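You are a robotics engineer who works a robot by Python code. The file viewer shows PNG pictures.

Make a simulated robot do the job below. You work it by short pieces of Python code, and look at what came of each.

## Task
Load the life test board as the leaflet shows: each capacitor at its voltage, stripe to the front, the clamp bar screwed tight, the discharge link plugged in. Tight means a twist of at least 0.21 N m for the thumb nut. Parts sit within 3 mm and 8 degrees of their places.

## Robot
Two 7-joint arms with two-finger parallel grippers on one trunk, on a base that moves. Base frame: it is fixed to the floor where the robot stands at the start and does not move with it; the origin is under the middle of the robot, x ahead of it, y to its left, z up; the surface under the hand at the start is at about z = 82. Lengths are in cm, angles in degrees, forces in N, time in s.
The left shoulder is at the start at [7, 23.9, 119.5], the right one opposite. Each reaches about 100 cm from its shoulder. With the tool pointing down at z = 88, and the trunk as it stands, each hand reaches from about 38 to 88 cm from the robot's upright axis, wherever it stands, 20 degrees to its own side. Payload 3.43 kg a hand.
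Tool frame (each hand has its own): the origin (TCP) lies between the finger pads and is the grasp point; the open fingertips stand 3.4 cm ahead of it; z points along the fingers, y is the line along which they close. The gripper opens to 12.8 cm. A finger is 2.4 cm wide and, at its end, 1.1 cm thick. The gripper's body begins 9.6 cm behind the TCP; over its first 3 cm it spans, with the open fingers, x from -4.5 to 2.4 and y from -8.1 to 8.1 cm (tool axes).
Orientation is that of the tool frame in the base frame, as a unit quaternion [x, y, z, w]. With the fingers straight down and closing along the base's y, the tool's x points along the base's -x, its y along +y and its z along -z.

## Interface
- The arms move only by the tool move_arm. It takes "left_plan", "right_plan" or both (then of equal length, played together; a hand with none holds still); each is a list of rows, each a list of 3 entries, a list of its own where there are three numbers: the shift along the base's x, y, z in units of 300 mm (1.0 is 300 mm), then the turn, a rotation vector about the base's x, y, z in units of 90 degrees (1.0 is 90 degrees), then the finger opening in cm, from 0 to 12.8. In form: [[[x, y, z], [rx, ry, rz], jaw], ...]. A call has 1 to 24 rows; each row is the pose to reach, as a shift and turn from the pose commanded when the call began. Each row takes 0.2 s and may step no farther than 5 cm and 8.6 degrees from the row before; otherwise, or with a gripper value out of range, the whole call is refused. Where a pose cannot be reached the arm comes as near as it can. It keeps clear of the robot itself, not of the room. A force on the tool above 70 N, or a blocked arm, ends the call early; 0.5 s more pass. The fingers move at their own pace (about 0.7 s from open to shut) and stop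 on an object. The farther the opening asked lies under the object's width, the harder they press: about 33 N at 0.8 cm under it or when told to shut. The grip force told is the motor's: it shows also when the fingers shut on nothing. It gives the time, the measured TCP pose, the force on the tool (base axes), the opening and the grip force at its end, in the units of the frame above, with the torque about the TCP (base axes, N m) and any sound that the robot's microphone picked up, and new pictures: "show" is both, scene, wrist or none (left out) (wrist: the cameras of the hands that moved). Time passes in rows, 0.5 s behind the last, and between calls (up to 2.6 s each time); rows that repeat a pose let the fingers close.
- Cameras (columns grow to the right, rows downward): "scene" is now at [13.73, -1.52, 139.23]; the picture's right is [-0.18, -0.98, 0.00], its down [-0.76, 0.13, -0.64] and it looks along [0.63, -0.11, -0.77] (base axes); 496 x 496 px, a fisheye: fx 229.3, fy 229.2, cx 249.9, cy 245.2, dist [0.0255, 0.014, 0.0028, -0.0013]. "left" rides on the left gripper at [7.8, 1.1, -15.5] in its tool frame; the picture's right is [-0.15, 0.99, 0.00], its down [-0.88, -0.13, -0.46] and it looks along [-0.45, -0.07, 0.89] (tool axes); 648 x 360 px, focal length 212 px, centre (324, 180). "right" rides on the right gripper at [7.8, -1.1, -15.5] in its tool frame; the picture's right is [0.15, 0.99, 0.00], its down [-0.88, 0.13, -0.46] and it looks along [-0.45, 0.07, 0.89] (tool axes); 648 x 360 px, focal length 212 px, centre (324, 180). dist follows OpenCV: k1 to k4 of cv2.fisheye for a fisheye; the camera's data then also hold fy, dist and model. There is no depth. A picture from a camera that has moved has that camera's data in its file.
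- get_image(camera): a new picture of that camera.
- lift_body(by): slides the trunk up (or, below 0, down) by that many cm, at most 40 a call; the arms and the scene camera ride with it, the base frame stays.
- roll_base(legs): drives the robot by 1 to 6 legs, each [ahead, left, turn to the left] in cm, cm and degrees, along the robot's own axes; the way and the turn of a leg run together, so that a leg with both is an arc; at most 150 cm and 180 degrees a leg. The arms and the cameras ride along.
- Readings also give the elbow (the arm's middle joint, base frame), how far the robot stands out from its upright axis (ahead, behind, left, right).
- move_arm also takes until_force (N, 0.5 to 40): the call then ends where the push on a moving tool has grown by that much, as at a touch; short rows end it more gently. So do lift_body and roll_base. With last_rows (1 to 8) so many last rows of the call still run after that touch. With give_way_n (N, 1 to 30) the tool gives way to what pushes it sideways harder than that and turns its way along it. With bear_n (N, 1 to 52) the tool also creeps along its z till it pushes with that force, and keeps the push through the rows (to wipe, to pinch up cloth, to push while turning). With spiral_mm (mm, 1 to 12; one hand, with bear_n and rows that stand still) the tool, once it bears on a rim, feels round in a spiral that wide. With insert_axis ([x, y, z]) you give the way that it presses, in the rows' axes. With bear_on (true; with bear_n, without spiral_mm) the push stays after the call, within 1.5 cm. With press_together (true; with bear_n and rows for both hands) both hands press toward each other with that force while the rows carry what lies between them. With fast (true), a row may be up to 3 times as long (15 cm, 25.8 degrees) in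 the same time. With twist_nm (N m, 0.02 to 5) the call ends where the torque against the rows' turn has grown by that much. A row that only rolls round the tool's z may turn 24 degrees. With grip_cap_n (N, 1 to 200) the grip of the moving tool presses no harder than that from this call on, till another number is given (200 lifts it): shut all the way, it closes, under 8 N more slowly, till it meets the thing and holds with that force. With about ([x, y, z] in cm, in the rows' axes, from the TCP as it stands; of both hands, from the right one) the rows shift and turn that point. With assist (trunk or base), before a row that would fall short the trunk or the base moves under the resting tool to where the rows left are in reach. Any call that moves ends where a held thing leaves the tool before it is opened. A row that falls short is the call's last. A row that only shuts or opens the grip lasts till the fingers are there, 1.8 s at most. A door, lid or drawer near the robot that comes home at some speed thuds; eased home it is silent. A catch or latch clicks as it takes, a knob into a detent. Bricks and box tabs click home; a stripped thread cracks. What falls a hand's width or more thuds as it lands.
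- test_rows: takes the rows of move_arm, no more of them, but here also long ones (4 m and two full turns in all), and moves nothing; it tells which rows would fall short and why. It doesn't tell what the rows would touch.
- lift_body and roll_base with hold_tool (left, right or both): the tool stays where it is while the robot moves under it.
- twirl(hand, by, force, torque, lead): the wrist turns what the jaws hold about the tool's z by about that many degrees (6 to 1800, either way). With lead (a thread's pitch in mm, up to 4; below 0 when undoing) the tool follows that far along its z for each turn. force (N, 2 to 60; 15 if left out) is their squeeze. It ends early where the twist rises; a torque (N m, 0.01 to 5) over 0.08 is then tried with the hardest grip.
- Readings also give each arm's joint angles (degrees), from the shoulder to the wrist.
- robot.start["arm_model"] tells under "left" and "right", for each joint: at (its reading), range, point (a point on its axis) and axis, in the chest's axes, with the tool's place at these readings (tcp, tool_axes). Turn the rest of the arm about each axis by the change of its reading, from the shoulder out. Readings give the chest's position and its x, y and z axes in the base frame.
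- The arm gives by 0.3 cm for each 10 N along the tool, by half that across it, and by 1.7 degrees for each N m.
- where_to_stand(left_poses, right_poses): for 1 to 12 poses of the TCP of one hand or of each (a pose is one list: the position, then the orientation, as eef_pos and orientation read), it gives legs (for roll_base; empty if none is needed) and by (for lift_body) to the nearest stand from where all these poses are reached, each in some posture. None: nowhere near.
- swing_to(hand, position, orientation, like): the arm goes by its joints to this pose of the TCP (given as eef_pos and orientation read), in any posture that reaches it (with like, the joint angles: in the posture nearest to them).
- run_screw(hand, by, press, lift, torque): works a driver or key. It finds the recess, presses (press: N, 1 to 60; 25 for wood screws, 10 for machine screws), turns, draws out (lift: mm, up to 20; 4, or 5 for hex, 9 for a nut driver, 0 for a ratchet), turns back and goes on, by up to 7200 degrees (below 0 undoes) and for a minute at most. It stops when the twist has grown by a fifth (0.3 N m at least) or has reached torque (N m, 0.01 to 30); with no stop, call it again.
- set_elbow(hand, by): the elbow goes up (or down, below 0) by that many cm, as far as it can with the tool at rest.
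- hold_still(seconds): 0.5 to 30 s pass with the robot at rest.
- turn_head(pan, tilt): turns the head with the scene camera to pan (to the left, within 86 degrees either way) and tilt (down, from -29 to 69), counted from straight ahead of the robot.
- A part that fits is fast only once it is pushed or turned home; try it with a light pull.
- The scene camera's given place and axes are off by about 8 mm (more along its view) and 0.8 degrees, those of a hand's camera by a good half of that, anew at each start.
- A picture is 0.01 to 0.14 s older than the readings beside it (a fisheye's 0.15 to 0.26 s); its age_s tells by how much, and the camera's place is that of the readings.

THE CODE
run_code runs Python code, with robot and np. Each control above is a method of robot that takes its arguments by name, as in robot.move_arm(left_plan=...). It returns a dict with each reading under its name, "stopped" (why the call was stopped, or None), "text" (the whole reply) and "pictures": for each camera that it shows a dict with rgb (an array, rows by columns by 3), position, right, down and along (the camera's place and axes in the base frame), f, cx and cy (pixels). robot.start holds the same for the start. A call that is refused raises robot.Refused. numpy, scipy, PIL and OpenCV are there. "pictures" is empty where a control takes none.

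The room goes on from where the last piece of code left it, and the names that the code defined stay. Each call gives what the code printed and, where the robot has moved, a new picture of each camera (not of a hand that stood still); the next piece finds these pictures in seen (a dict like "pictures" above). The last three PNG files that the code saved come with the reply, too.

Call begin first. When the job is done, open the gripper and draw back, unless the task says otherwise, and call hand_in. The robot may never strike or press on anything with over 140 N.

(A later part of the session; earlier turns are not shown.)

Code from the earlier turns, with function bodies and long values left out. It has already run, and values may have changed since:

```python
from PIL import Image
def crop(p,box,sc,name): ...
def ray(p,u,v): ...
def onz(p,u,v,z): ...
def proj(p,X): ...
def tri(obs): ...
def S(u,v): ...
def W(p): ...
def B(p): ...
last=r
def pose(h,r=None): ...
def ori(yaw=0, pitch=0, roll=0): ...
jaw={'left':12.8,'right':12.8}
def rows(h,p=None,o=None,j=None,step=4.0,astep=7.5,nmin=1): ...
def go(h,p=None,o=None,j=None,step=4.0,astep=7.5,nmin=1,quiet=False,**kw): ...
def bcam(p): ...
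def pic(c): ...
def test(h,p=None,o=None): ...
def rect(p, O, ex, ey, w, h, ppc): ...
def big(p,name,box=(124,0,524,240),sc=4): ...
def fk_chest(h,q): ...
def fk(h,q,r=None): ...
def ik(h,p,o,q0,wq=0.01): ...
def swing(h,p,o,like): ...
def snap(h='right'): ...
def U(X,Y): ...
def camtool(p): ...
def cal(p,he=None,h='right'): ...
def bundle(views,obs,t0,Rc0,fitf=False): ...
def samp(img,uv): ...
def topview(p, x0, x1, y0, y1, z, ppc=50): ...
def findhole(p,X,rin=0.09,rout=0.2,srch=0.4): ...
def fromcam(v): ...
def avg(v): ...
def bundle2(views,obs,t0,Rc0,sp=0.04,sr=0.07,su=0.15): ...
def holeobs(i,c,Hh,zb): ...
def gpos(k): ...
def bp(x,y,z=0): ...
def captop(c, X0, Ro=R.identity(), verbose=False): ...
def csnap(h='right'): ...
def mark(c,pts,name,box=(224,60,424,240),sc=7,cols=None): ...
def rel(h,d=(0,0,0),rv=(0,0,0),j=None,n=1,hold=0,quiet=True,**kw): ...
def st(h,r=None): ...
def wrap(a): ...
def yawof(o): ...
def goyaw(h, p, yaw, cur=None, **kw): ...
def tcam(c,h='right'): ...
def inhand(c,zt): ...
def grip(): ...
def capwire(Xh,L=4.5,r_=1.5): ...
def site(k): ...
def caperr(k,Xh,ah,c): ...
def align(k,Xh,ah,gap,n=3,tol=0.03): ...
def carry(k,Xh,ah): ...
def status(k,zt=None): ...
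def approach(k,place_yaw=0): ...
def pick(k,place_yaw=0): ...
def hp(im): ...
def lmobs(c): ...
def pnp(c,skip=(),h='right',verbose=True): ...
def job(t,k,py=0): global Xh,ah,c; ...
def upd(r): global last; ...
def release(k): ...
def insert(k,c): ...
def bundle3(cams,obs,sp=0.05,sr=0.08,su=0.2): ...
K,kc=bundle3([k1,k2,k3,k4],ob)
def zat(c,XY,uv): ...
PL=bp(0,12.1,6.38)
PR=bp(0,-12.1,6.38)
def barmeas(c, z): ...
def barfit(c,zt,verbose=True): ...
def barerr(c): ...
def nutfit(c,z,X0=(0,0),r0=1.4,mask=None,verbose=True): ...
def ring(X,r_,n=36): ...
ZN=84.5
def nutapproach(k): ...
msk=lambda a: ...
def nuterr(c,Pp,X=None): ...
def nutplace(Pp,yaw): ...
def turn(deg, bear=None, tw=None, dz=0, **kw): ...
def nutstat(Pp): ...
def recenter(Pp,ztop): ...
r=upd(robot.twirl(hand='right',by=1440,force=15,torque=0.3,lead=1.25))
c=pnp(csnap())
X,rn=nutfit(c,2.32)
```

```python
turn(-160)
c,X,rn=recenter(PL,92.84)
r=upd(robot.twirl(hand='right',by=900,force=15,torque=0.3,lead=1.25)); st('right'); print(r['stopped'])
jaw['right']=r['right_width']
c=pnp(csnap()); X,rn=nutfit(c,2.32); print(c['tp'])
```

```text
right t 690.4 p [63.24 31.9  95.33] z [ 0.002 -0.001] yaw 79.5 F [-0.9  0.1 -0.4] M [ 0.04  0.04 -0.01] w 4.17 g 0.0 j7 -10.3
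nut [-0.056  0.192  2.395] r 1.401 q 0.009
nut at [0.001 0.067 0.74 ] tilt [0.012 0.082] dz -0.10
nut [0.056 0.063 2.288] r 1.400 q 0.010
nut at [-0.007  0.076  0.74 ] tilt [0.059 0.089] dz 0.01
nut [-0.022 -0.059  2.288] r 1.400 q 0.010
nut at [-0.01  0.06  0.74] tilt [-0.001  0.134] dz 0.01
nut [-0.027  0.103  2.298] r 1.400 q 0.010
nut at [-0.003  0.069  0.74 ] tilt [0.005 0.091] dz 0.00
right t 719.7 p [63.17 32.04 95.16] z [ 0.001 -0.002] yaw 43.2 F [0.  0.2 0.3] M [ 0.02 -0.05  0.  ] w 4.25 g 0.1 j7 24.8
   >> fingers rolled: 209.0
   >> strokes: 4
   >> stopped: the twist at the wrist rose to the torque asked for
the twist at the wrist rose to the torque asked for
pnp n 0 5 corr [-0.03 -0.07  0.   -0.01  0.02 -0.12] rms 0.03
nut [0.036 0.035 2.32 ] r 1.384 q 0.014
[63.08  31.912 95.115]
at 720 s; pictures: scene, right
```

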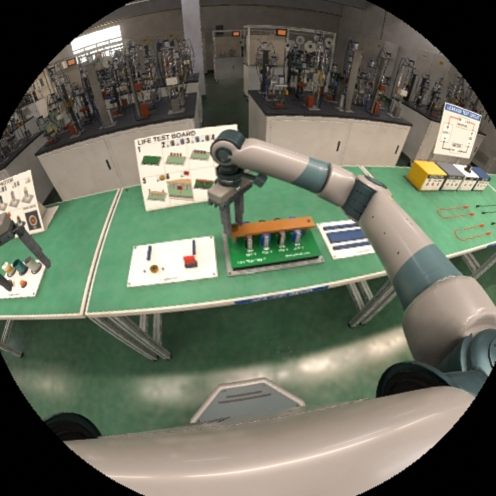

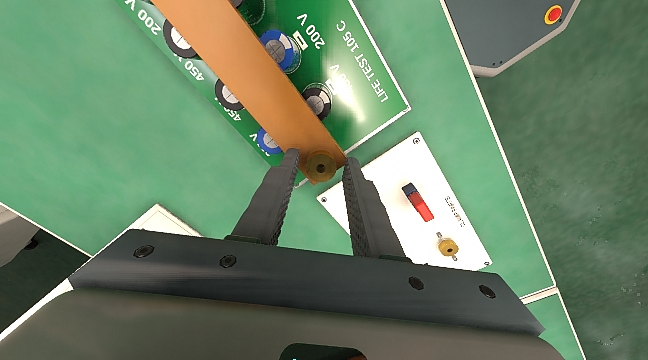

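```python
def meanFM(n=6):
    F=[];M=[]
    for k in range(n):
        r=upd(robot.hold_still(seconds=0.5)); F.append(B(r['right_ft_force'])); M.append(B(r['right_moment']))
    return np.mean(F,0),np.mean(M,0)
def torquecheck(target=0.28):
    F0,M0=meanFM(); print('free',F0,M0)
    rel('right',j=3.2,hold=1); rel('right',j=0,hold=5,grip_cap_n=6); rel('right',j=0,hold=3,grip_cap_n=200)
    F,M=meanFM(); y0=yawof(pose('right')[1]); print('gripped',F.round(1),M)
    for k in range(10):
        rel('right',rv=[0,0,-1.0],n=2); F,M=meanFM(5); print('turned %.1f'%wrap(y0-yawof(pose('right')[1])),F.round(1),'Mz %.3f'%(M[2]-M0[2]))
        if M[2]-M0[2]>target: break
    rel('right',j=4.0,hold=4)
torquecheck()
```

```text
free [ 0.054 -0.323 -0.083] [-0.008 -0.015  0.   ]
gripped [ 0.1 -1.  -0.3] [ 0.023 -0.068 -0.007]
turned 0.9 [ 0.6 -0.3  0. ] Mz 0.084
turned 1.7 [ 0.5 -0.9  0.2] Mz 0.116
turned 2.5 [ 0.8 -0.2 -0.2] Mz 0.120
turned 3.7 [ 0.6 -1.3 -0.1] Mz 0.098
turned 4.5 [ 1.1 -0.6  0.1] Mz 0.090
turned 5.7 [ 0.8 -1.   0. ] Mz 0.106
turned 6.8 [ 0.6 -0.8  0.1] Mz 0.114
turned 7.8 [ 0.4 -0.9  0.3] Mz 0.094
turned 8.7 [ 0.6 -0.8  0.4] Mz 0.106
turned 9.8 [ 0.6 -0.6 -0.1] Mz 0.088
at 764 s; pictures: scene, right
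```

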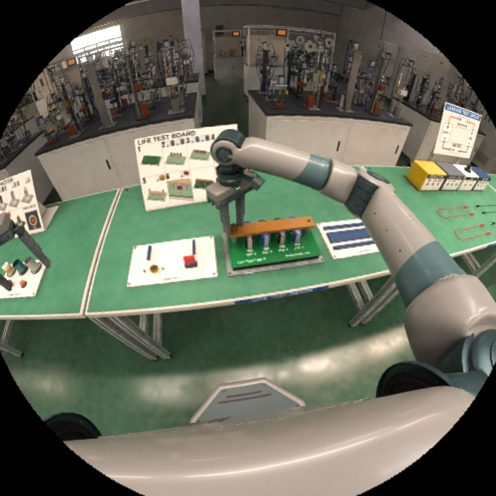

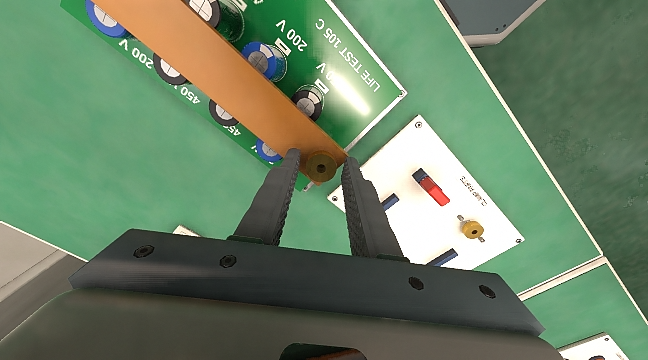

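```python
rel('right',j=3.2,hold=1); rel('right',j=0,hold=5,grip_cap_n=6); rel('right',j=0,hold=3,grip_cap_n=200,quiet=False)
c=pnp(csnap()); X,rn=nutfit(c,2.32,mask=msk); im1=mark(c,[],None,box=(294,135,350,195),sc=13)
y0=yawof(pose('right')[1])
r=rel('right',rv=[0,0,-40],n=20,twist_nm=0.28,quiet=False); print('turned',wrap(y0-yawof(pose('right')[1])))
for k in range(6):
    r=upd(robot.hold_still(seconds=0.5)); print(r['time_s'],r['right_moment'],r['right_width'])
c=pnp(csnap()); X,rn=nutfit(c,2.32,mask=msk); im2=mark(c,[],None,box=(294,135,350,195),sc=13)
Image.fromarray(np.hstack([im1,im2])).save('a.png')
```

```text
right t 768.3 p [63.06 31.87 95.13] z [0.004 0.002] yaw 33.2 F [ 0.5 -1.2  0.4] M [ 0.04 -0.02  0.03] w 2.64 g 31.5 j7 35.4
pnp n 0 5 corr [-0.03  0.02  0.    0.01  0.02 -0.02] rms 0.02
nut [0.035 0.047 2.32 ] r 1.377 q 0.007
right t 769.8 p [63.06 31.87 95.13] z [-0.002 -0.001] yaw 31.9 F [-0.2 -0.4  0.4] M [-0.   -0.02 -0.12] w 2.64 g 30.8 j7 36.6
   >> stopped in row 3 (right hand): the torque grew by the amount asked; the commanded pose is now the measured one
turned 1.3796043204617092
770.3 [-0.03, -0.04, -0.09] 2.63
770.8 [-0.04, 0.05, -0.07] 2.63
771.3 [-0.05, 0.03, -0.03] 2.63
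771.8 [-0.05, -0.06, -0.02] 2.63
772.3 [-0.05, -0.01, -0.03] 2.63
772.8 [-0.02, -0.01, -0.03] 2.63
pnp n 0 6 corr [ 0.04 -0.01  0.06 -0.04 -0.02 -0.01] rms 0.03
nut [0.032 0.047 2.32 ] r 1.380 q 0.010
at 773 s; pictures: scene, right, a.png
```

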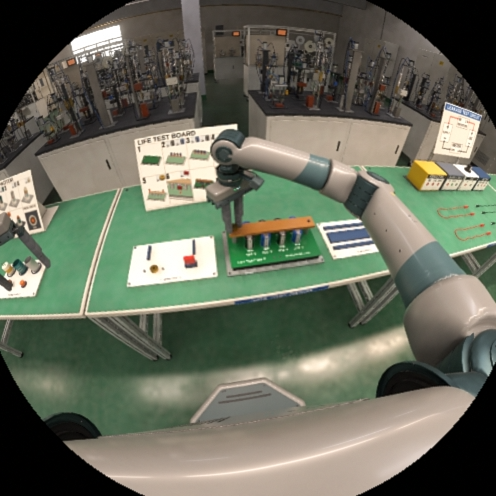

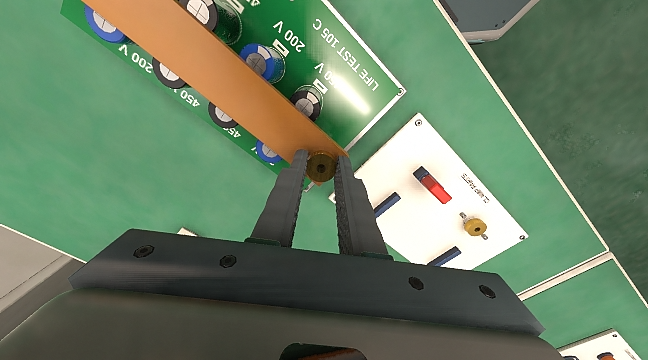

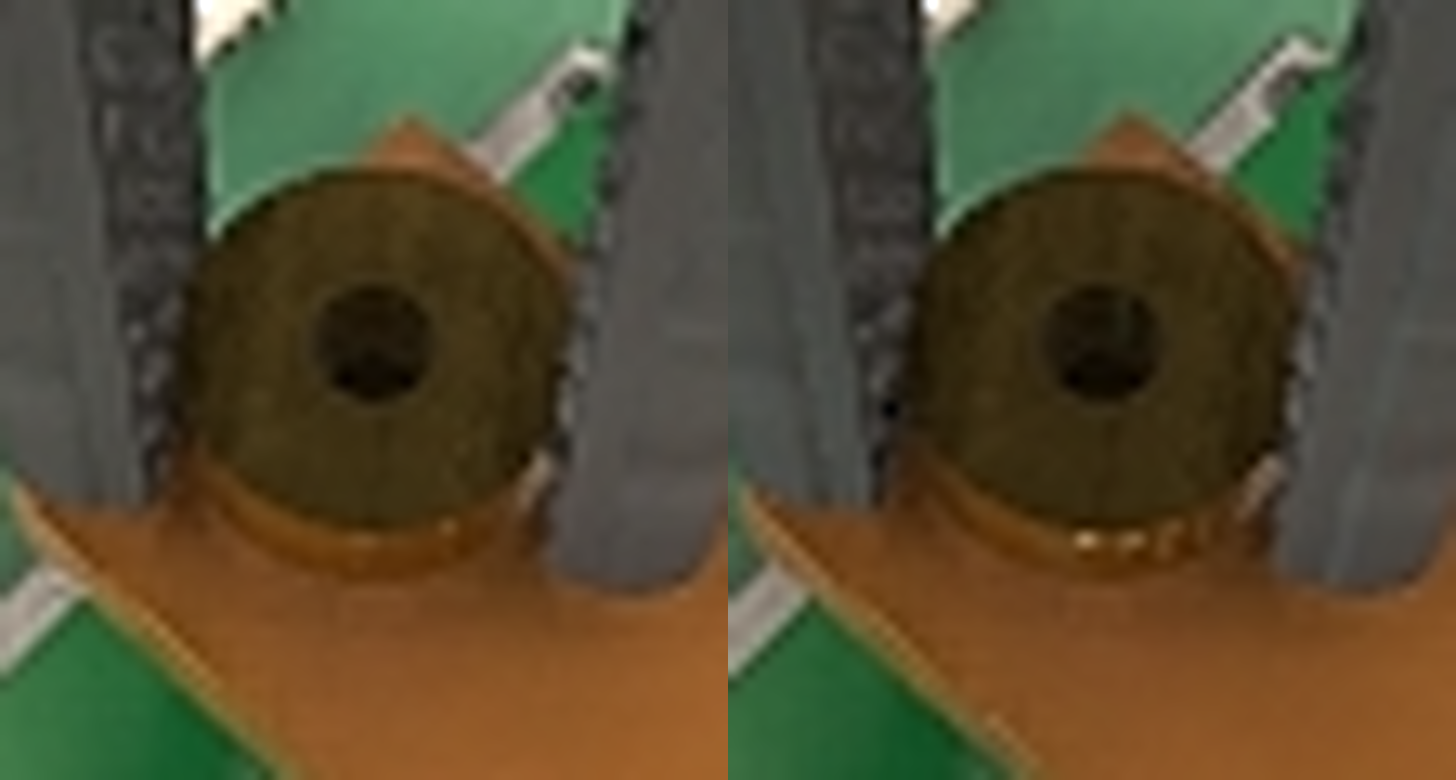

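```python
def slowcheck(tw=0.32):
    y0=yawof(pose('right')[1]); print('before',B(last['right_moment']))
    r=rel('right',rv=[0,0,-14],n=24,twist_nm=tw,quiet=False); print('turned',wrap(y0-yawof(pose('right')[1])))
    return r
upd(robot.hold_still(seconds=1.5))
slowcheck()
rel('right',j=4.2,hold=4); rel('right',[0,0,5],n=5,until_force=5)
c,X,rn=None,None,None
go('right',[60,45,100],ori(90),quiet=True)
go('right',[*K['N1'][:2],96],ori(90),quiet=True)
c,X,rn=nutapproach('N1')
_=mark(tcam(c),ring(X,rn),'a.png',box=(274,120,374,210),sc=10)
```

```text
before [-0.006 -0.036 -0.03 ]
right t 777.6 p [63.07 31.87 95.13] z [0. 0.] yaw 29.1 F [ 0.3 -0.9 -0.2] M [ 0.   -0.01 -0.11] w 2.64 g 31.5 j7 39.2
   >> stopped in row 8 (right hand): the torque grew by the amount asked; the commanded pose is now the measured one
turned 3.09524758196315
nut [0.252 0.037 4.118] r 1.397 q 0.007
nut [-0.134  0.013  2.263] r 1.394 q 0.006
tilt [ 0.045 -0.075]
nut [-0.038  0.031  2.368] r 1.395 q 0.006
tilt [ 0.037 -0.072]
right t 791.8 p [57.71 59.08 86.83] z [-0.001 -0.002] yaw 90.0 F [ 0.1  0.  -0.3] M [ 0.03 -0.02 -0.01] w 3.97 g 0.1 j7 -13.8
at 792 s; pictures: scene, right, a.png
```

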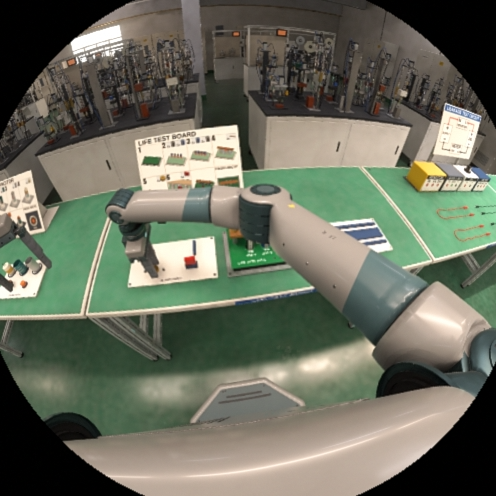

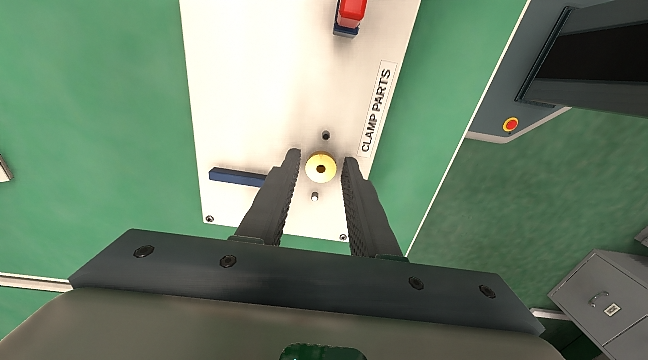

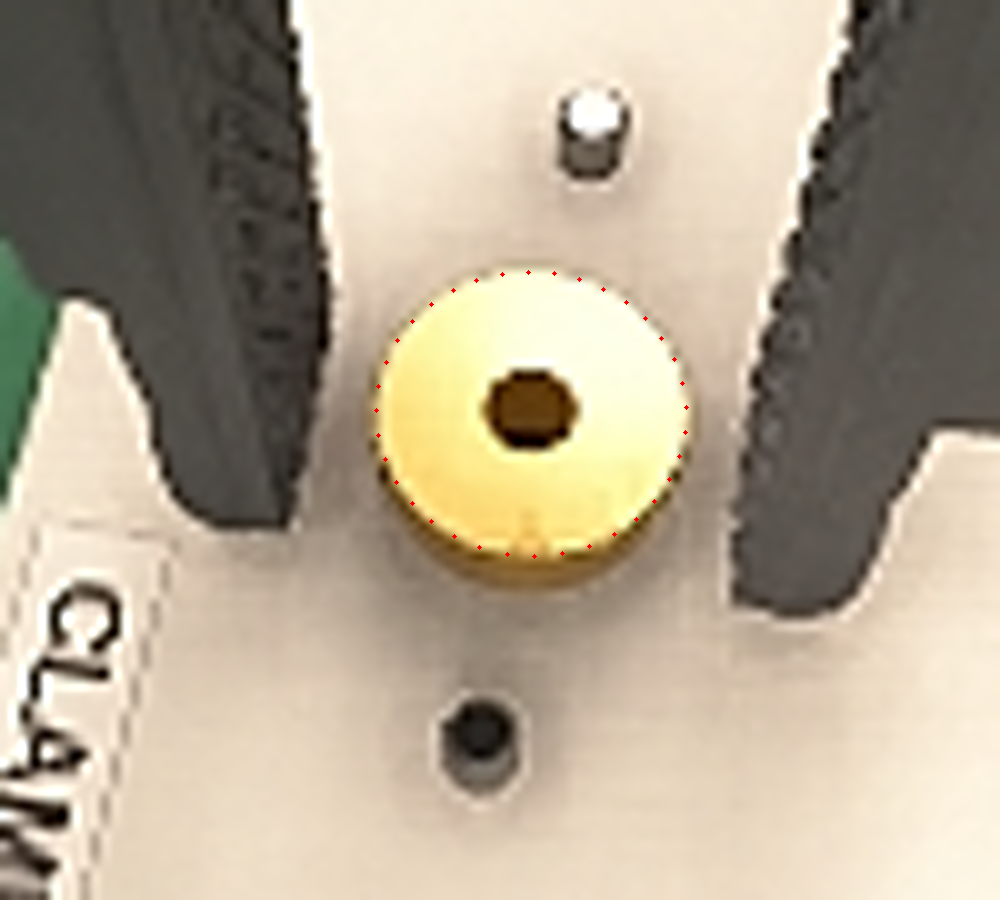

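```python
print(last['right_elbow'],last['right_joint angles'])
zn=c['tp'][2]-ZN; zn=(zn+( (zn+15.07)*1.40/rn-15.07))/2; print(zn)
rel('right',j=3.2,hold=1); rel('right',j=0,hold=5,grip_cap_n=6); rel('right',j=0,hold=3,grip_cap_n=200,quiet=False)
rel('right',[0,0,1.5],n=6,until_force=6)
rel('right',[0,0,4],n=4)
c=csnap(); XN,rn=nutfit(c,zn,mask=msk)
c=nutplace(PR,90); print(last['right_elbow'],last['right_joint angles'])
_=mark(c,[],'a.png')
```

```text
[53.21, 5.23, 112.4] [75.2, -14.2, -87.7, 62.2, 74.5, -88.3, -13.8]
2.3965751012539283
right t 795.0 p [57.87 59.08 86.83] z [-0.003 -0.005] yaw 90.1 F [ 0.2 -1.1  0.3] M [-0.03 -0.01  0.  ] w 2.72 g 30.3 j7 -14.2
nut [0.134 0.053 2.397] r 1.541 q 0.020
pnp n 0 3 corr [-0.04  0.11  0.04  0.04  0.03  0.  ] rms 0.03
err [-0.119  0.094 -0.554] tilt [-0.142  0.024] top z 94.15
pnp n 0 3 corr [-0.01  0.12  0.07  0.04  0.02 -0.02] rms 0.04
err [-0.123 -0.005 -0.349] tilt [-0.121  0.07 ] top z 93.95
pnp n 0 3 corr [-0.06  0.04  0.06  0.03  0.03  0.01] rms 0.02
err [ 0.093  0.001 -0.252] tilt [-0.133  0.059] top z 93.85
pnp n 0 3 corr [ 0.04  0.05 -0.01  0.02 -0.03  0.  ] rms 0.03
err [-0.008 -0.061 -0.381] tilt [-0.092  0.092] top z 93.98
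pnp n 0 3 corr [-0.02  0.01 -0.01  0.   -0.    0.03] rms 0.03
err [-0.046  0.047 -0.311] tilt [-0.094  0.087] top z 93.91
pnp n 0 3 corr [ 0.07 -0.04 -0.02 -0.02 -0.03  0.  ] rms 0.02
err [ 0.021 -0.013 -0.233] tilt [-0.148  0.041] top z 93.83
right t 814.2 p [62.82  7.64 95.85] z [0.001 0.002] yaw 90.1 F [ 0.1 -0.  -1. ] M [-0.02 -0.03  0.01] w 2.66 g 28.8 j7 -40.5
   >> stopped in row 9 (right hand): the force on the tool changed by as much as was asked; the commanded pose now lies on the row's line, as far along as the tool got
pnp n 0 3 corr [ 0.01  0.05 -0.03  0.01 -0.03  0.02] rms 0.05
nut [0.176 0.047 2.397] r 1.396 q 0.008
err [-0.013  0.13   0.188] tilt [-0.068  0.119] top z 93.41
[28.44, -30.07, 116.85] [78.0, 46.7, -76.9, 97.6, 82.3, -95.0, -40.5]
at 815 s; pictures: scene, right, a.png
```

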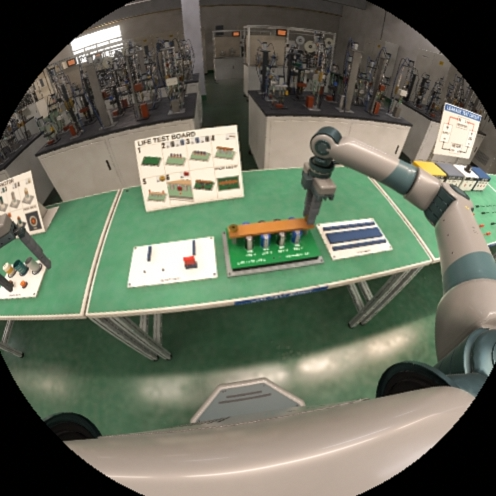

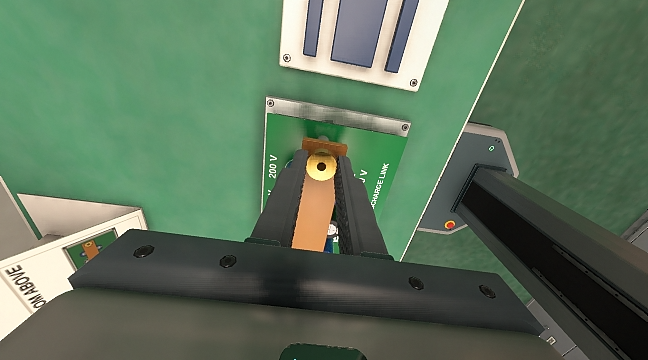

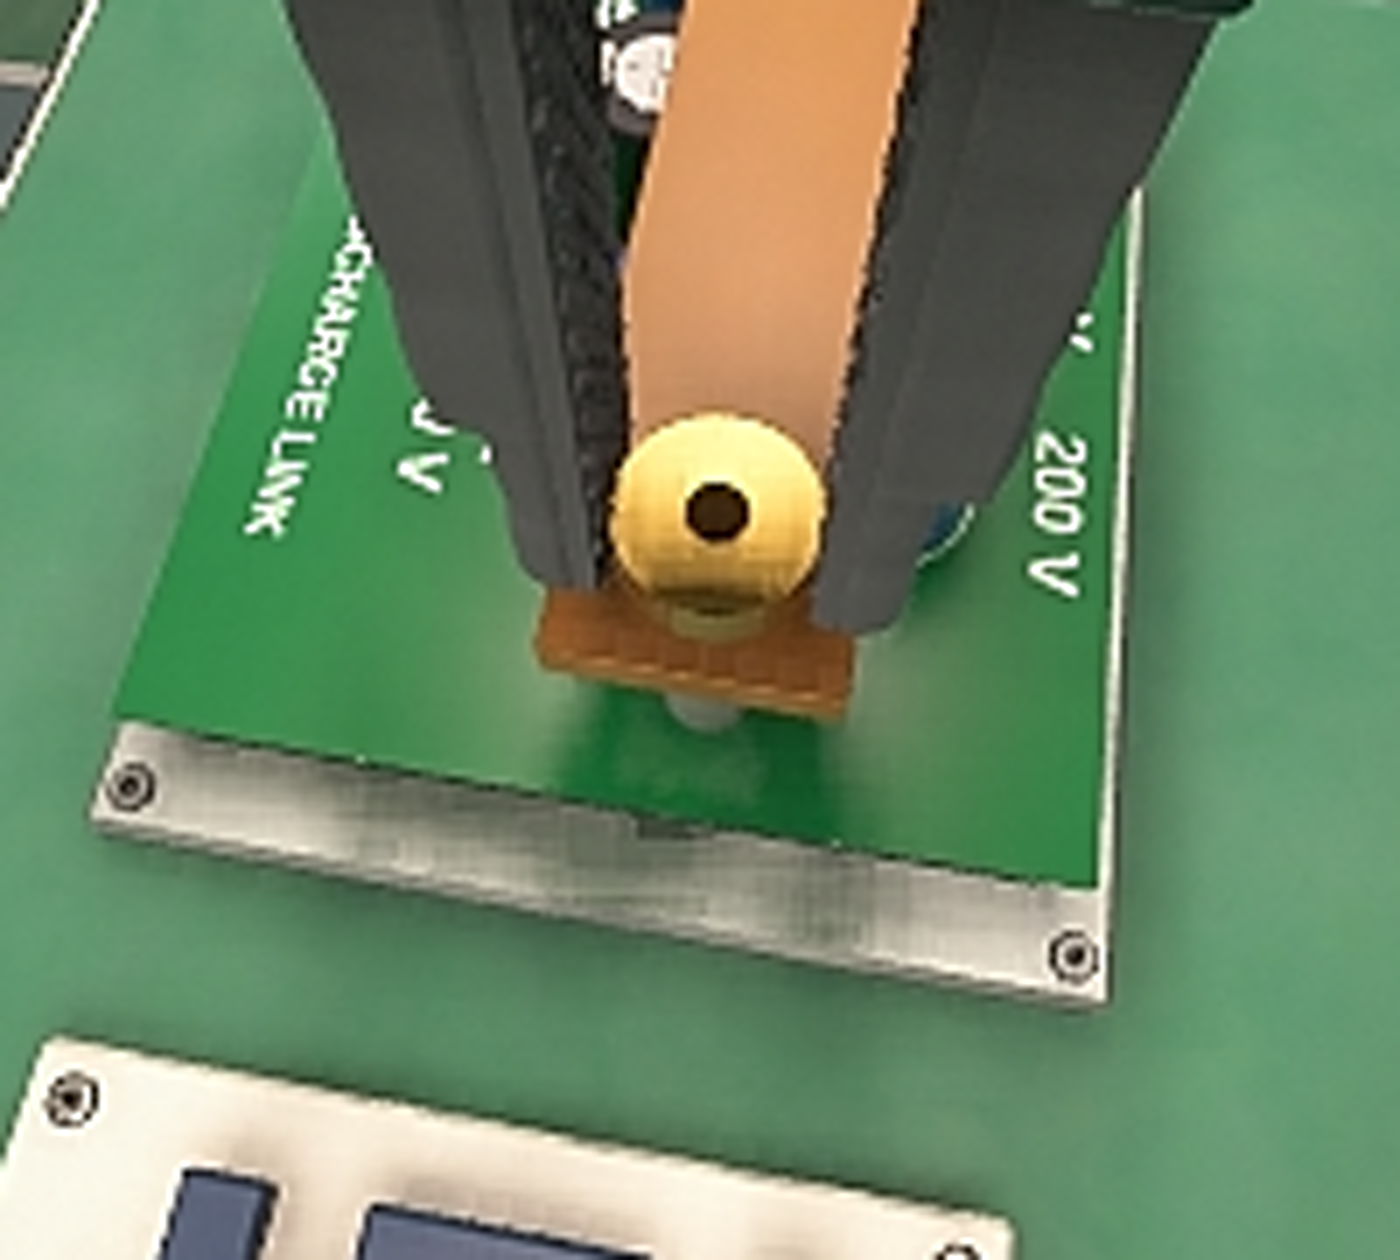

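```python
X,rn=nutfit(c,zn,mask=msk)
im1=mark(tcam(c),ring(X,1.4)+ring(X+[0,0,1.15],1.4)+ring(X,0.4,16),None,box=(294,135,350,195),sc=14)
im2=mark(tcam(c),[],None,box=(294,135,350,195),sc=14)
Image.fromarray(np.hstack([im1,im2])).save('a.png')
print(meanFM())
```

```text
nut [0.176 0.047 2.397] r 1.396 q 0.008
(array([-0.116, -2.375, -0.4  ]), array([-0.027, -0.025,  0.012]))
at 818 s; pictures: scene, a.png
```

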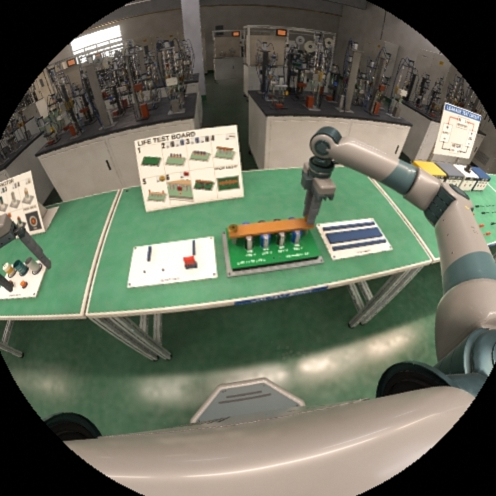

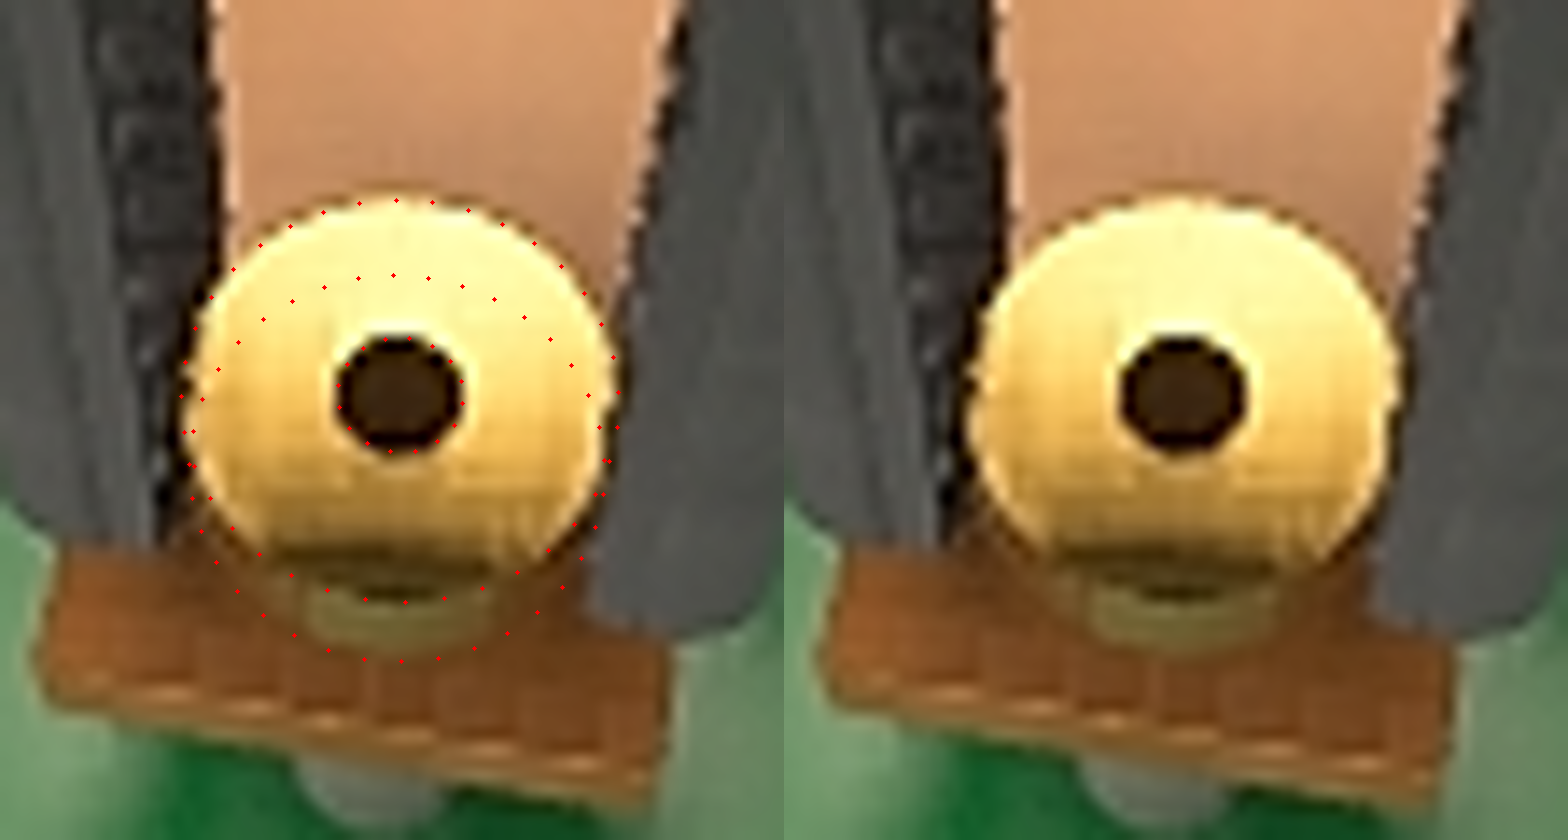

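```python
rel('right',[0,-0.12,0],n=2,hold=2,quiet=False)
c=pnp(csnap()); X,rn=nutfit(c,zn,mask=msk); nuterr(c,PR,X)
ab=list(W(c['to'].apply((X-[0,0.055,0])*[1,1,0])))
turn(90,bear=4,tw=0.12,about=ab); c=nutstat(PR)
if not last['stopped']:
    X,rn=nutfit(c,zn,mask=msk); ab=list(W(c['to'].apply((X-[0,0.055,0])*[1,1,0])))
    turn(100,bear=4,tw=0.12,about=ab); c=nutstat(PR)
_=mark(c,[],'a.png')
```

```text
right t 818.6 p [62.82  7.64 95.85] z [0.001 0.002] yaw 90.1 F [ 0. -1. -1.] M [-0.03 -0.   -0.03] w 2.66 g 29.2 j7 -40.5
pnp n 0 3 corr [ 0.01  0.06 -0.03  0.01 -0.03  0.03] rms 0.04
nut [0.175 0.049 2.397] r 1.395 q 0.007
err [-0.01   0.128  0.188] tilt [-0.08   0.119] top z 93.41
right t 822.2 p [62.91  7.55 95.76] z [-0.002 -0.002] yaw 0.2 F [-2.8  1.7  1.4] M [0.02 0.03 0.03] w 2.66 g 28.4 j7 48.3
nut [0.187 0.049 2.397] r 1.376 q 0.006
err [0.06  0.085 0.255] tilt [-0.072 -0.077] top z 93.34
nut [0.187 0.049 2.397] r 1.376 q 0.006
right t 825.9 p [62.8   7.49 95.67] z [-0.002  0.004] yaw -99.9 F [0.4 0.7 3. ] M [0.   0.04 0.05] w 2.66 g 28.9 j7 147.2
nut [0.17  0.057 2.397] r 1.410 q 0.009
err [-0.002  0.036  0.302] tilt [-0.191  0.002] top z 93.30
at 826 s; pictures: scene, right, a.png
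```

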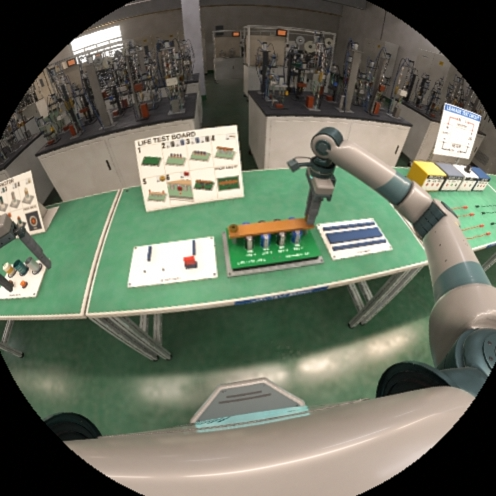

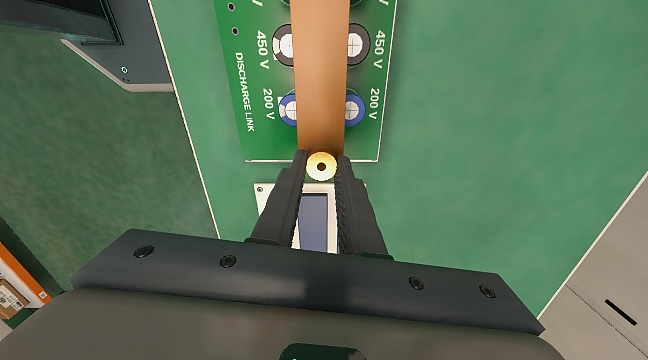

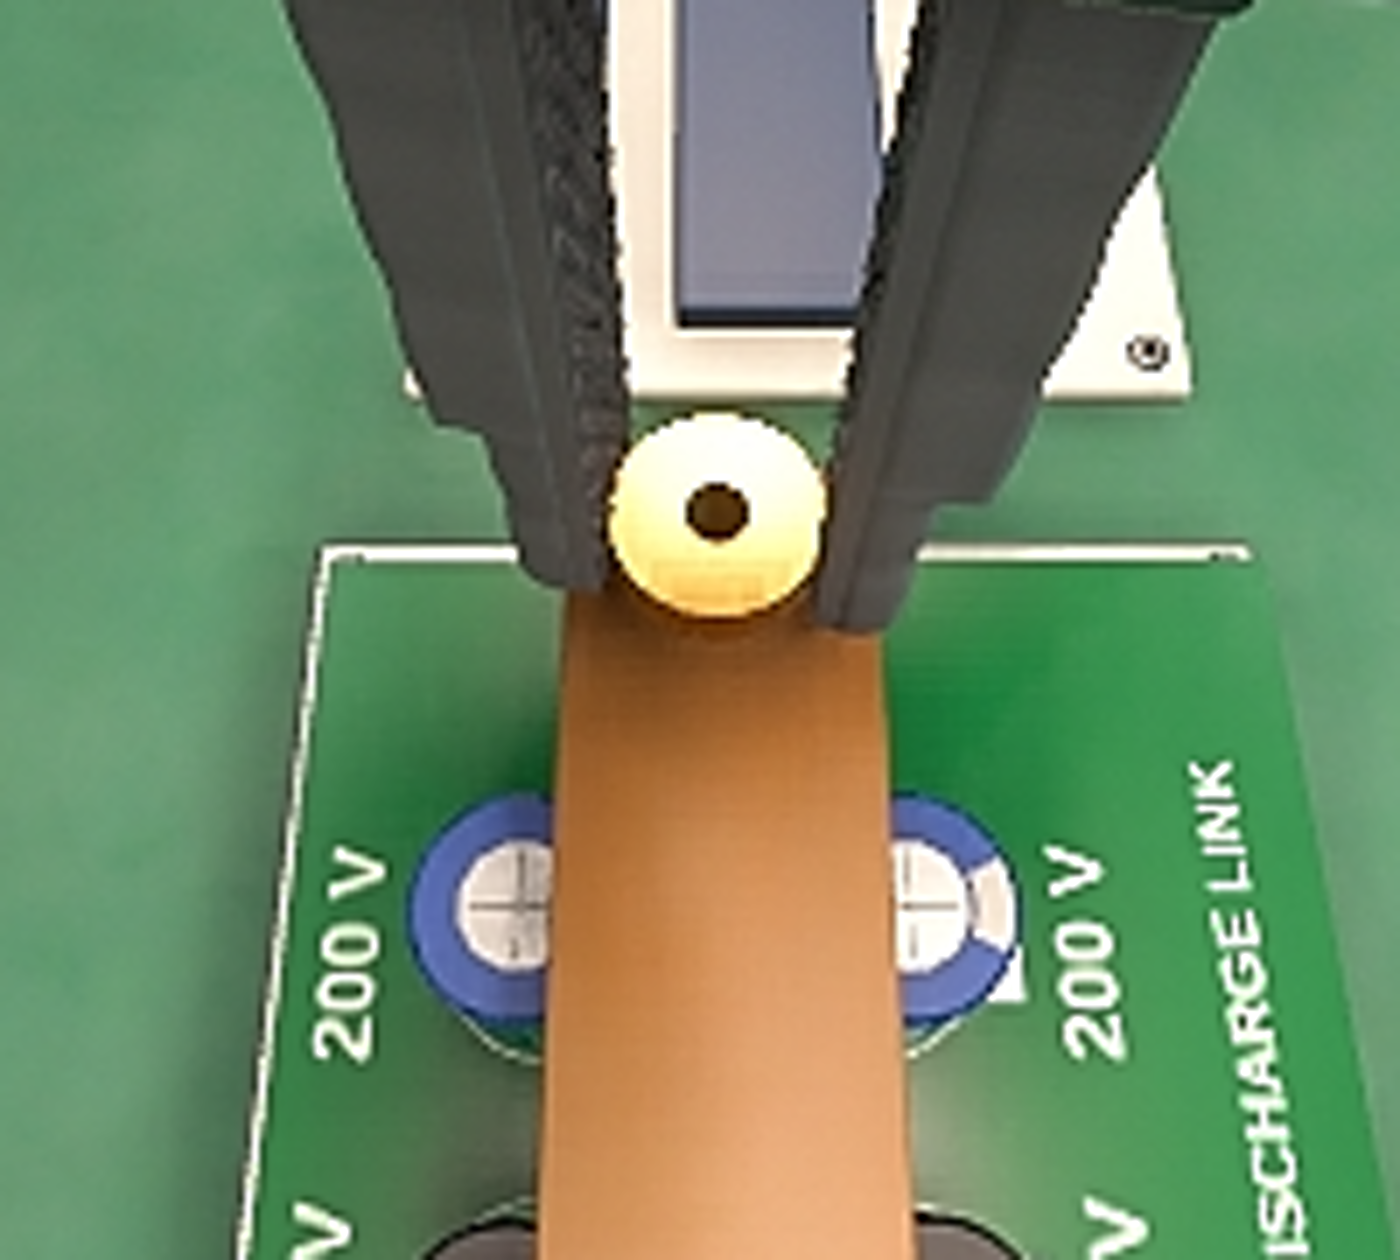

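```python
z0=pose('right')[0][2]; held=False
for k in range(5):
    rel('right',[0,0,0.1],n=2,hold=3); f=B(last['right_ft_force']); print(f.round(1),pose('right')[0][2]-z0)
    if f[2]<-2.5: held=True; break
if held:
    rel('right',[0,0,-0.1],j=3.9,hold=4)
    turn(-100); turn(-90)
    c,X,rn=recenter(PR,93.24)
    r=upd(robot.twirl(hand='right',by=1440,force=15,torque=0.3,lead=1.25)); st('right'); jaw['right']=r['right_width']
```

```text
[0.5 2.8 2.1] 0.0
[ 0.6  3.3 -0.2] 0.0
[ 0.7  3.  -2.6] 0.0
right t 834.0 p [62.85  7.2  95.64] z [-0.003 -0.007] yaw -0.1 F [ 0.5  0.1 -0.1] M [-0.03  0.03  0.  ] w 3.93 g 0.1 j7 48.6
right t 836.9 p [62.88  7.19 95.63] z [-0.    -0.004] yaw 90.1 F [ 0.6 -0.1  0.1] M [-0.04  0.01  0.  ] w 3.93 g 0.1 j7 -41.1
pnp: too few marks
nut [-0.22   0.031  2.445] r 1.398 q 0.007
nut at [ 0.047 -0.195  1.139] tilt [ 0.308 -0.043] dz -0.14
pnp: too few marks
nut [0.043 0.061 2.284] r 1.388 q 0.012
nut at [-0.055 -0.092  1.14 ] tilt [ 0.248 -0.036] dz 0.02
right t 898.1 p [62.96  7.49 95.29] z [-0.005 -0.006] yaw -109.5 F [-0.  -0.4 -0.7] M [-0.01 -0.02 -0.01] w 4.26 g 0.1 j7 153.0
   >> fingers rolled: 1100.0
   >> strokes: 7
at 898 s; pictures: scene, right
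```

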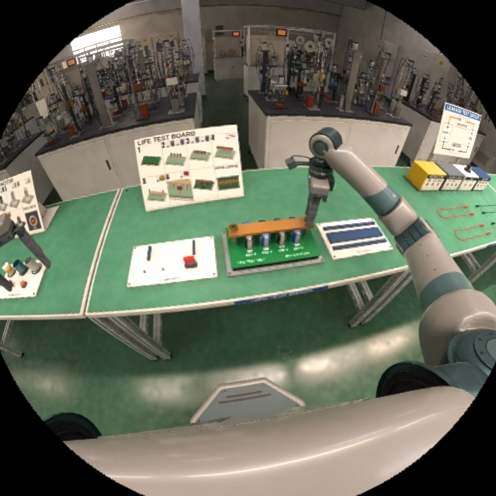

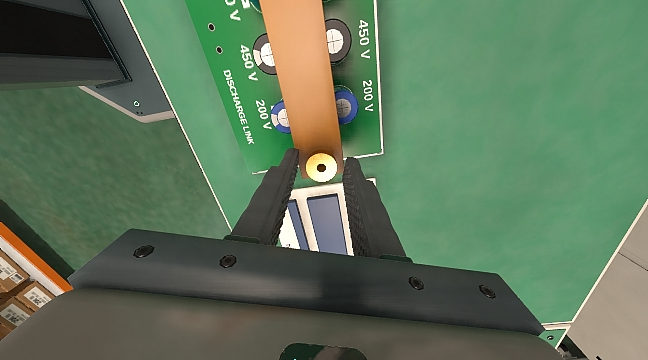

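```python
turn(-150)
c,X,rn=recenter(PR,92.86)
r=upd(robot.twirl(hand='right',by=900,force=15,torque=0.3,lead=1.25)); st('right'); jaw['right']=r['right_width']
if r['stopped']:
    if r['right_joint angles'][6]>110: turn(-90)
    c,X,rn=recenter(PR,92.77)
    rel('right',j=3.2,hold=1); rel('right',j=0,hold=5,grip_cap_n=6); rel('right',j=0,hold=3,grip_cap_n=200,quiet=False)
    upd(robot.hold_still(seconds=1.5)); slowcheck()
    upd(robot.hold_still(seconds=2.5)); slowcheck()
    rel('right',j=4.2,hold=4)
```

```text
right t 902.5 p [62.93  7.46 95.24] z [0.002 0.001] yaw 40.5 F [-0.1 -0.4  0.2] M [0.01 0.04 0.  ] w 4.26 g 0.1 j7 8.1
nut [-0.059  0.065  2.394] r 1.400 q 0.031
nut at [ 0.006 -0.077  0.76 ] tilt [-0.067 -0.027] dz -0.09
nut [0.072 0.066 2.329] r 1.402 q 0.028
nut at [ 0.003 -0.077  0.76 ] tilt [-0.043  0.012] dz -0.03
nut [-0.033 -0.037  2.34 ] r 1.428 q 0.027
nut at [ 0.037 -0.083  0.76 ] tilt [-0.051  0.004] dz -0.04
nut [0.047 0.066 2.229] r 1.399 q 0.021
nut at [ 0.001 -0.084  0.76 ] tilt [-0.094 -0.036] dz 0.07
right t 932.9 p [62.82  7.52 95.1 ] z [-0.002  0.   ] yaw -26.1 F [-0.1  0.4  0.6] M [ 0.    0.01 -0.02] w 4.17 g 0.0 j7 72.8
   >> fingers rolled: 228.0
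   >> strokes: 4
   >> stopped: the twist at the wrist rose to the torque asked for
nut [-0.043  0.057  2.306] r 1.400 q 0.020
nut at [-0.011 -0.073  0.67 ] tilt [-0.07  -0.096] dz -0.01
right t 937.3 p [62.81  7.54 95.06] z [-0.004 -0.002] yaw -26.1 F [1.1 0.  0. ] M [ 0.02 -0.    0.  ] w 2.64 g 31.9 j7 72.8
before [ 0.074 -0.043  0.01 ]
right t 946.1 p [62.82  7.54 95.05] z [-0.002  0.   ] yaw -38.0 F [0.5 0.  0.3] M [ 0.03 -0.02 -0.03] w 2.64 g 32.1 j7 85.6
   >> stopped in row 23 (right hand): the torque grew by the amount asked; the commanded pose is now the measured one
turned 11.847383534560066
before [ 0.063  0.006 -0.05 ]
right t 949.8 p [62.82  7.54 95.05] z [-0.002  0.   ] yaw -38.4 F [ 0.3 -0.1 -0.2] M [ 0.01 -0.   -0.03] w 2.64 g 32.0 j7 86.1
   >> stopped in row 4 (right hand): the torque grew by the amount asked; the commanded pose is now the measured one
turned 0.6681716796248338
at 951 s; pictures: scene, right
```

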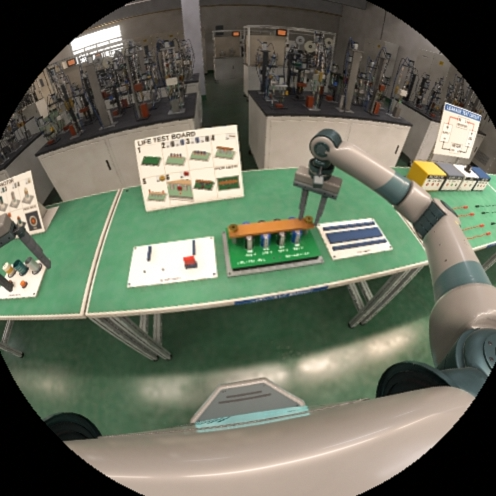

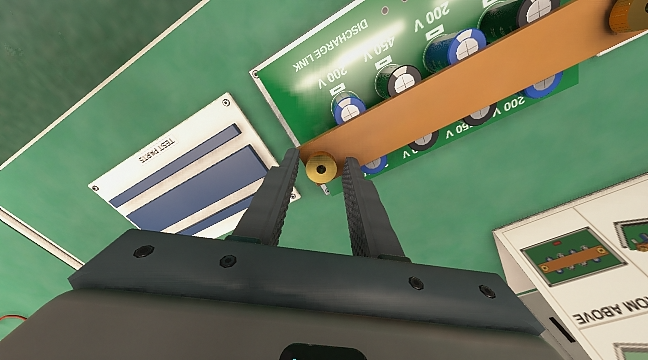

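```python
rel('right',[0,0,5],n=5,until_force=5)
go('right',[PL[0],PL[1]+0.07,100],ori(70),j=4.2,quiet=True)
go('right',[PL[0],PL[1]+0.07,97],ori(70),step=1.5,quiet=True)
c=pnp(csnap()); X,rn=nutfit(c,c['tp'][2]-92.77); d=c['to'].apply(X*[1,1,0]-[0,0.055,0])
rel('right',[d[0],d[1],95.07-c['tp'][2]],n=8,until_force=3)
c,X,rn=recenter(PL,92.77)
rel('right',j=3.2,hold=1); rel('right',j=0,hold=5,grip_cap_n=6); rel('right',j=0,hold=3,grip_cap_n=200,quiet=False)
upd(robot.hold_still(seconds=1.5)); slowcheck(0.33)
upd(robot.hold_still(seconds=2.5)); slowcheck(0.32)
rel('right',j=4.2,hold=4); rel('right',[0,0,5],n=5,until_force=5)
```

```text
pnp n 0 7 corr [ 0.11  0.02 -0.06  0.02 -0.03 -0.01] rms 0.02
nut [-0.05   0.061  4.278] r 1.397 q 0.012
nut [ 0.016 -0.005  2.312] r 1.399 q 0.009
nut at [-0.008  0.066  0.67 ] tilt [ 0.094 -0.041] dz -0.01
nut [-0.047  0.081  2.303] r 1.398 q 0.008
nut at [-0.008  0.065  0.67 ] tilt [ 0.122 -0.08 ] dz -0.00
nut [0.052 0.053 2.325] r 1.399 q 0.011
nut at [-0.008  0.062  0.67 ] tilt [ 0.084 -0.045] dz -0.02
nut [-0.034  0.055  2.326] r 1.400 q 0.010
nut at [-0.014  0.067  0.67 ] tilt [ 0.103 -0.02 ] dz -0.03
right t 968.6 p [63.05 31.86 94.9 ] z [0.003 0.   ] yaw 70.1 F [ 1.  -1.3 -0.9] M [-0.07 -0.04 -0.02] w 2.68 g 30.7 j7 -0.7
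before [-0.056 -0.047 -0.06 ]
right t 978.1 p [63.06 31.88 94.94] z [-0.    -0.006] yaw 56.3 F [-0.4 -0.8  0.4] M [-0.01 -0.05  0.23] w 2.63 g 29.5 j7 12.7
turned 13.746290974968502
before [-0.017  0.014  0.09 ]
right t 989.5 p [63.04 31.92 95.08] z [-0.001 -0.006] yaw 43.1 F [ 0.7  0.2 -1.1] M [-0.01  0.03  0.22] w 2.69 g 30.0 j7 26.1
turned 13.293015980195804
at 994 s; pictures: scene, right
```

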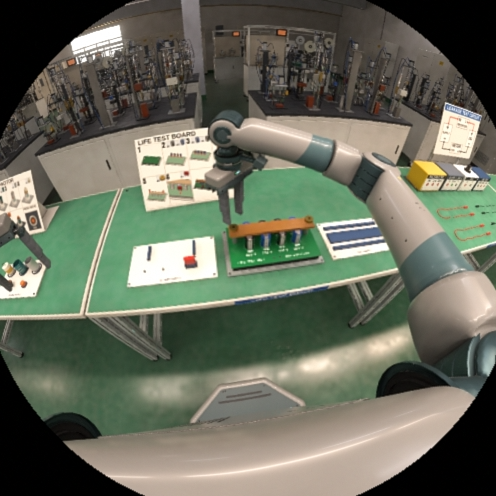

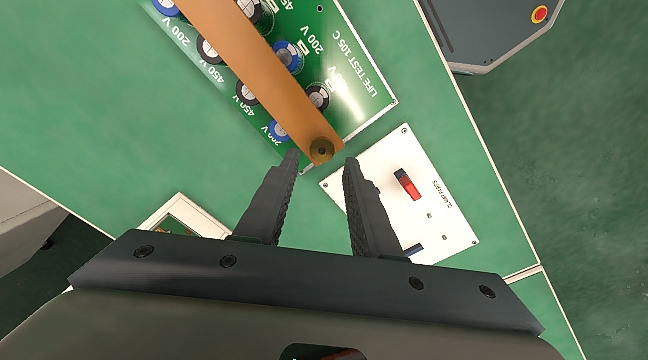

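```python
go('right',[PR[0],PR[1]-0.07,100],ori(-20),j=4.2,quiet=True)
go('right',[PR[0],PR[1]-0.07,97],ori(-20),step=1.5,quiet=True)
c=pnp(csnap()); X,rn=nutfit(c,c['tp'][2]-92.77); d=c['to'].apply(X*[1,1,0]-[0,0.055,0])
rel('right',[d[0],d[1],95.07-c['tp'][2]],n=8,until_force=3)
c,X,rn=recenter(PR,92.77)
F0,M0=meanFM(4); print('free',M0)
rel('right',j=3.2,hold=1); rel('right',j=0,hold=5,grip_cap_n=6); rel('right',j=0,hold=3,grip_cap_n=200,quiet=False)
for k in range(7):
    r=rel('right',rv=[0,0,-4],n=6,twist_nm=0.45)
    print('yaw %.1f'%yawof(pose('right')[1]),'Mz',r['right_moment'][2],'w',r['right_width'],'F',B(r['right_ft_force']).round(1))
    if r['stopped']: break
rel('right',j=4.2,hold=4); rel('right',[0,0,5],n=5,until_force=5)
```

```text
pnp n 0 12 corr [-0.11  0.06  0.05  0.09  0.04  0.07] rms 0.04
nut [0.013 0.091 4.213] r 1.390 q 0.020
nut [-0.073  0.061  2.349] r 1.395 q 0.020
nut at [-0.007 -0.061  0.67 ] tilt [ 0.113 -0.066] dz -0.05
nut [0.022 0.063 2.364] r 1.391 q 0.011
nut at [-0.01  -0.058  0.67 ] tilt [ 0.089 -0.076] dz -0.06
free [ 0.011 -0.012  0.007]
right t 1007.1 p [62.89  7.54 94.95] z [-0.002 -0.002] yaw -20.0 F [ 0.7  0.7 -0.2] M [ 0.03  0.   -0.01] w 2.7 g 31.3 j7 68.8
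yaw -24.0 Mz 0.07 w 2.69 F [ 0.8  0.  -0.8]
yaw -27.8 Mz 0.01 w 2.63 F [-0.   0.1  0.4]
yaw -31.5 Mz 0.14 w 2.65 F [0.2 0.4 0. ]
yaw -35.4 Mz 0.29 w 2.65 F [0.5 0.2 0.3]
yaw -39.3 Mz 0.34 w 2.65 F [0.8 0.7 0.3]
yaw -43.4 Mz 0.33 w 2.65 F [0.4 0.7 0.4]
yaw -47.1 Mz 0.34 w 2.65 F [-1.7  0.3 -0.4]
at 1022 s; pictures: scene, right
```

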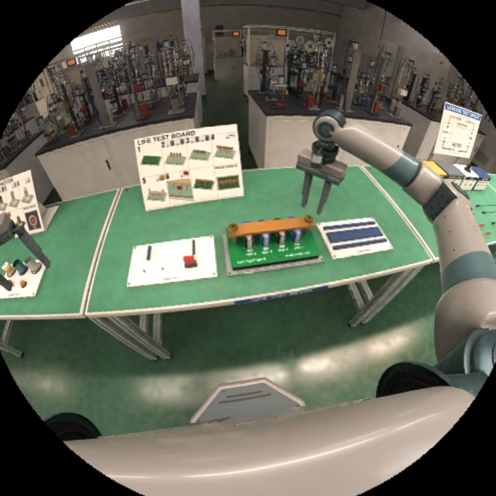

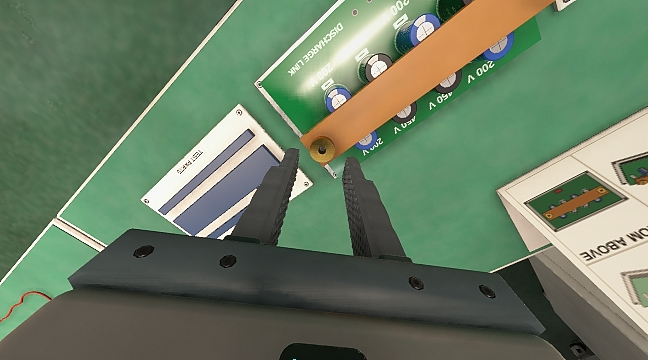

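```python
go('right',[PL[0],PL[1]+0.07,100],ori(60),j=4.2,quiet=True)
go('right',[PL[0],PL[1]+0.07,97],ori(60),step=1.5,quiet=True)
c=pnp(csnap()); X,rn=nutfit(c,c['tp'][2]-92.77); d=c['to'].apply(X*[1,1,0]-[0,0.055,0])
rel('right',[d[0],d[1],95.0-c['tp'][2]],n=8,until_force=3)
c,X,rn=recenter(PL,92.77)
rel('right',j=3.2,hold=1); rel('right',j=0,hold=5,grip_cap_n=6); rel('right',j=0,hold=3,grip_cap_n=200,quiet=False)
hi=0
for k in range(9):
    r=rel('right',rv=[0,0,-4],n=6,twist_nm=0.45)
    print('yaw %.1f'%yawof(pose('right')[1]),'Mz',r['right_moment'][2],'w',r['right_width'],'F',B(r['right_ft_force']).round(1))
    hi+=r['right_moment'][2]>=0.28
    if r['stopped'] or hi>=2: break
rel('right',j=4.2,hold=4); rel('right',[0,0,5],n=5,until_force=5)
```

```text
pnp n 0 8 corr [ 0.01 -0.07 -0.05 -0.01 -0.   -0.03] rms 0.04
nut [ 0.072 -0.051  4.311] r 1.393 q 0.013
nut [0.002 0.104 2.154] r 1.391 q 0.010
nut at [0.    0.061 0.67 ] tilt [-0.103 -0.127] dz 0.15
nut [0.015 0.096 2.336] r 1.393 q 0.007
nut at [-0.007  0.057  0.67 ] tilt [-0.113 -0.113] dz -0.04
right t 1034.2 p [63.14 31.9  95.11] z [-0.001 -0.001] yaw 59.9 F [ 0.  -0.3 -0.4] M [-0.   -0.02  0.  ] w 2.68 g 31.1 j7 9.1
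yaw 56.2 Mz 0.11 w 2.67 F [-0.3 -0.9 -0.6]
yaw 52.4 Mz 0.08 w 2.66 F [ 0.3  1.5 -0.3]
yaw 48.5 Mz 0.27 w 2.66 F [-3.6  0.2 -0.5]
yaw 44.6 Mz 0.37 w 2.66 F [-0.5 -1.3 -1.3]
yaw 40.7 Mz 0.31 w 2.67 F [-0.6 -0.3 -0.2]
at 1046 s; pictures: scene, right
```

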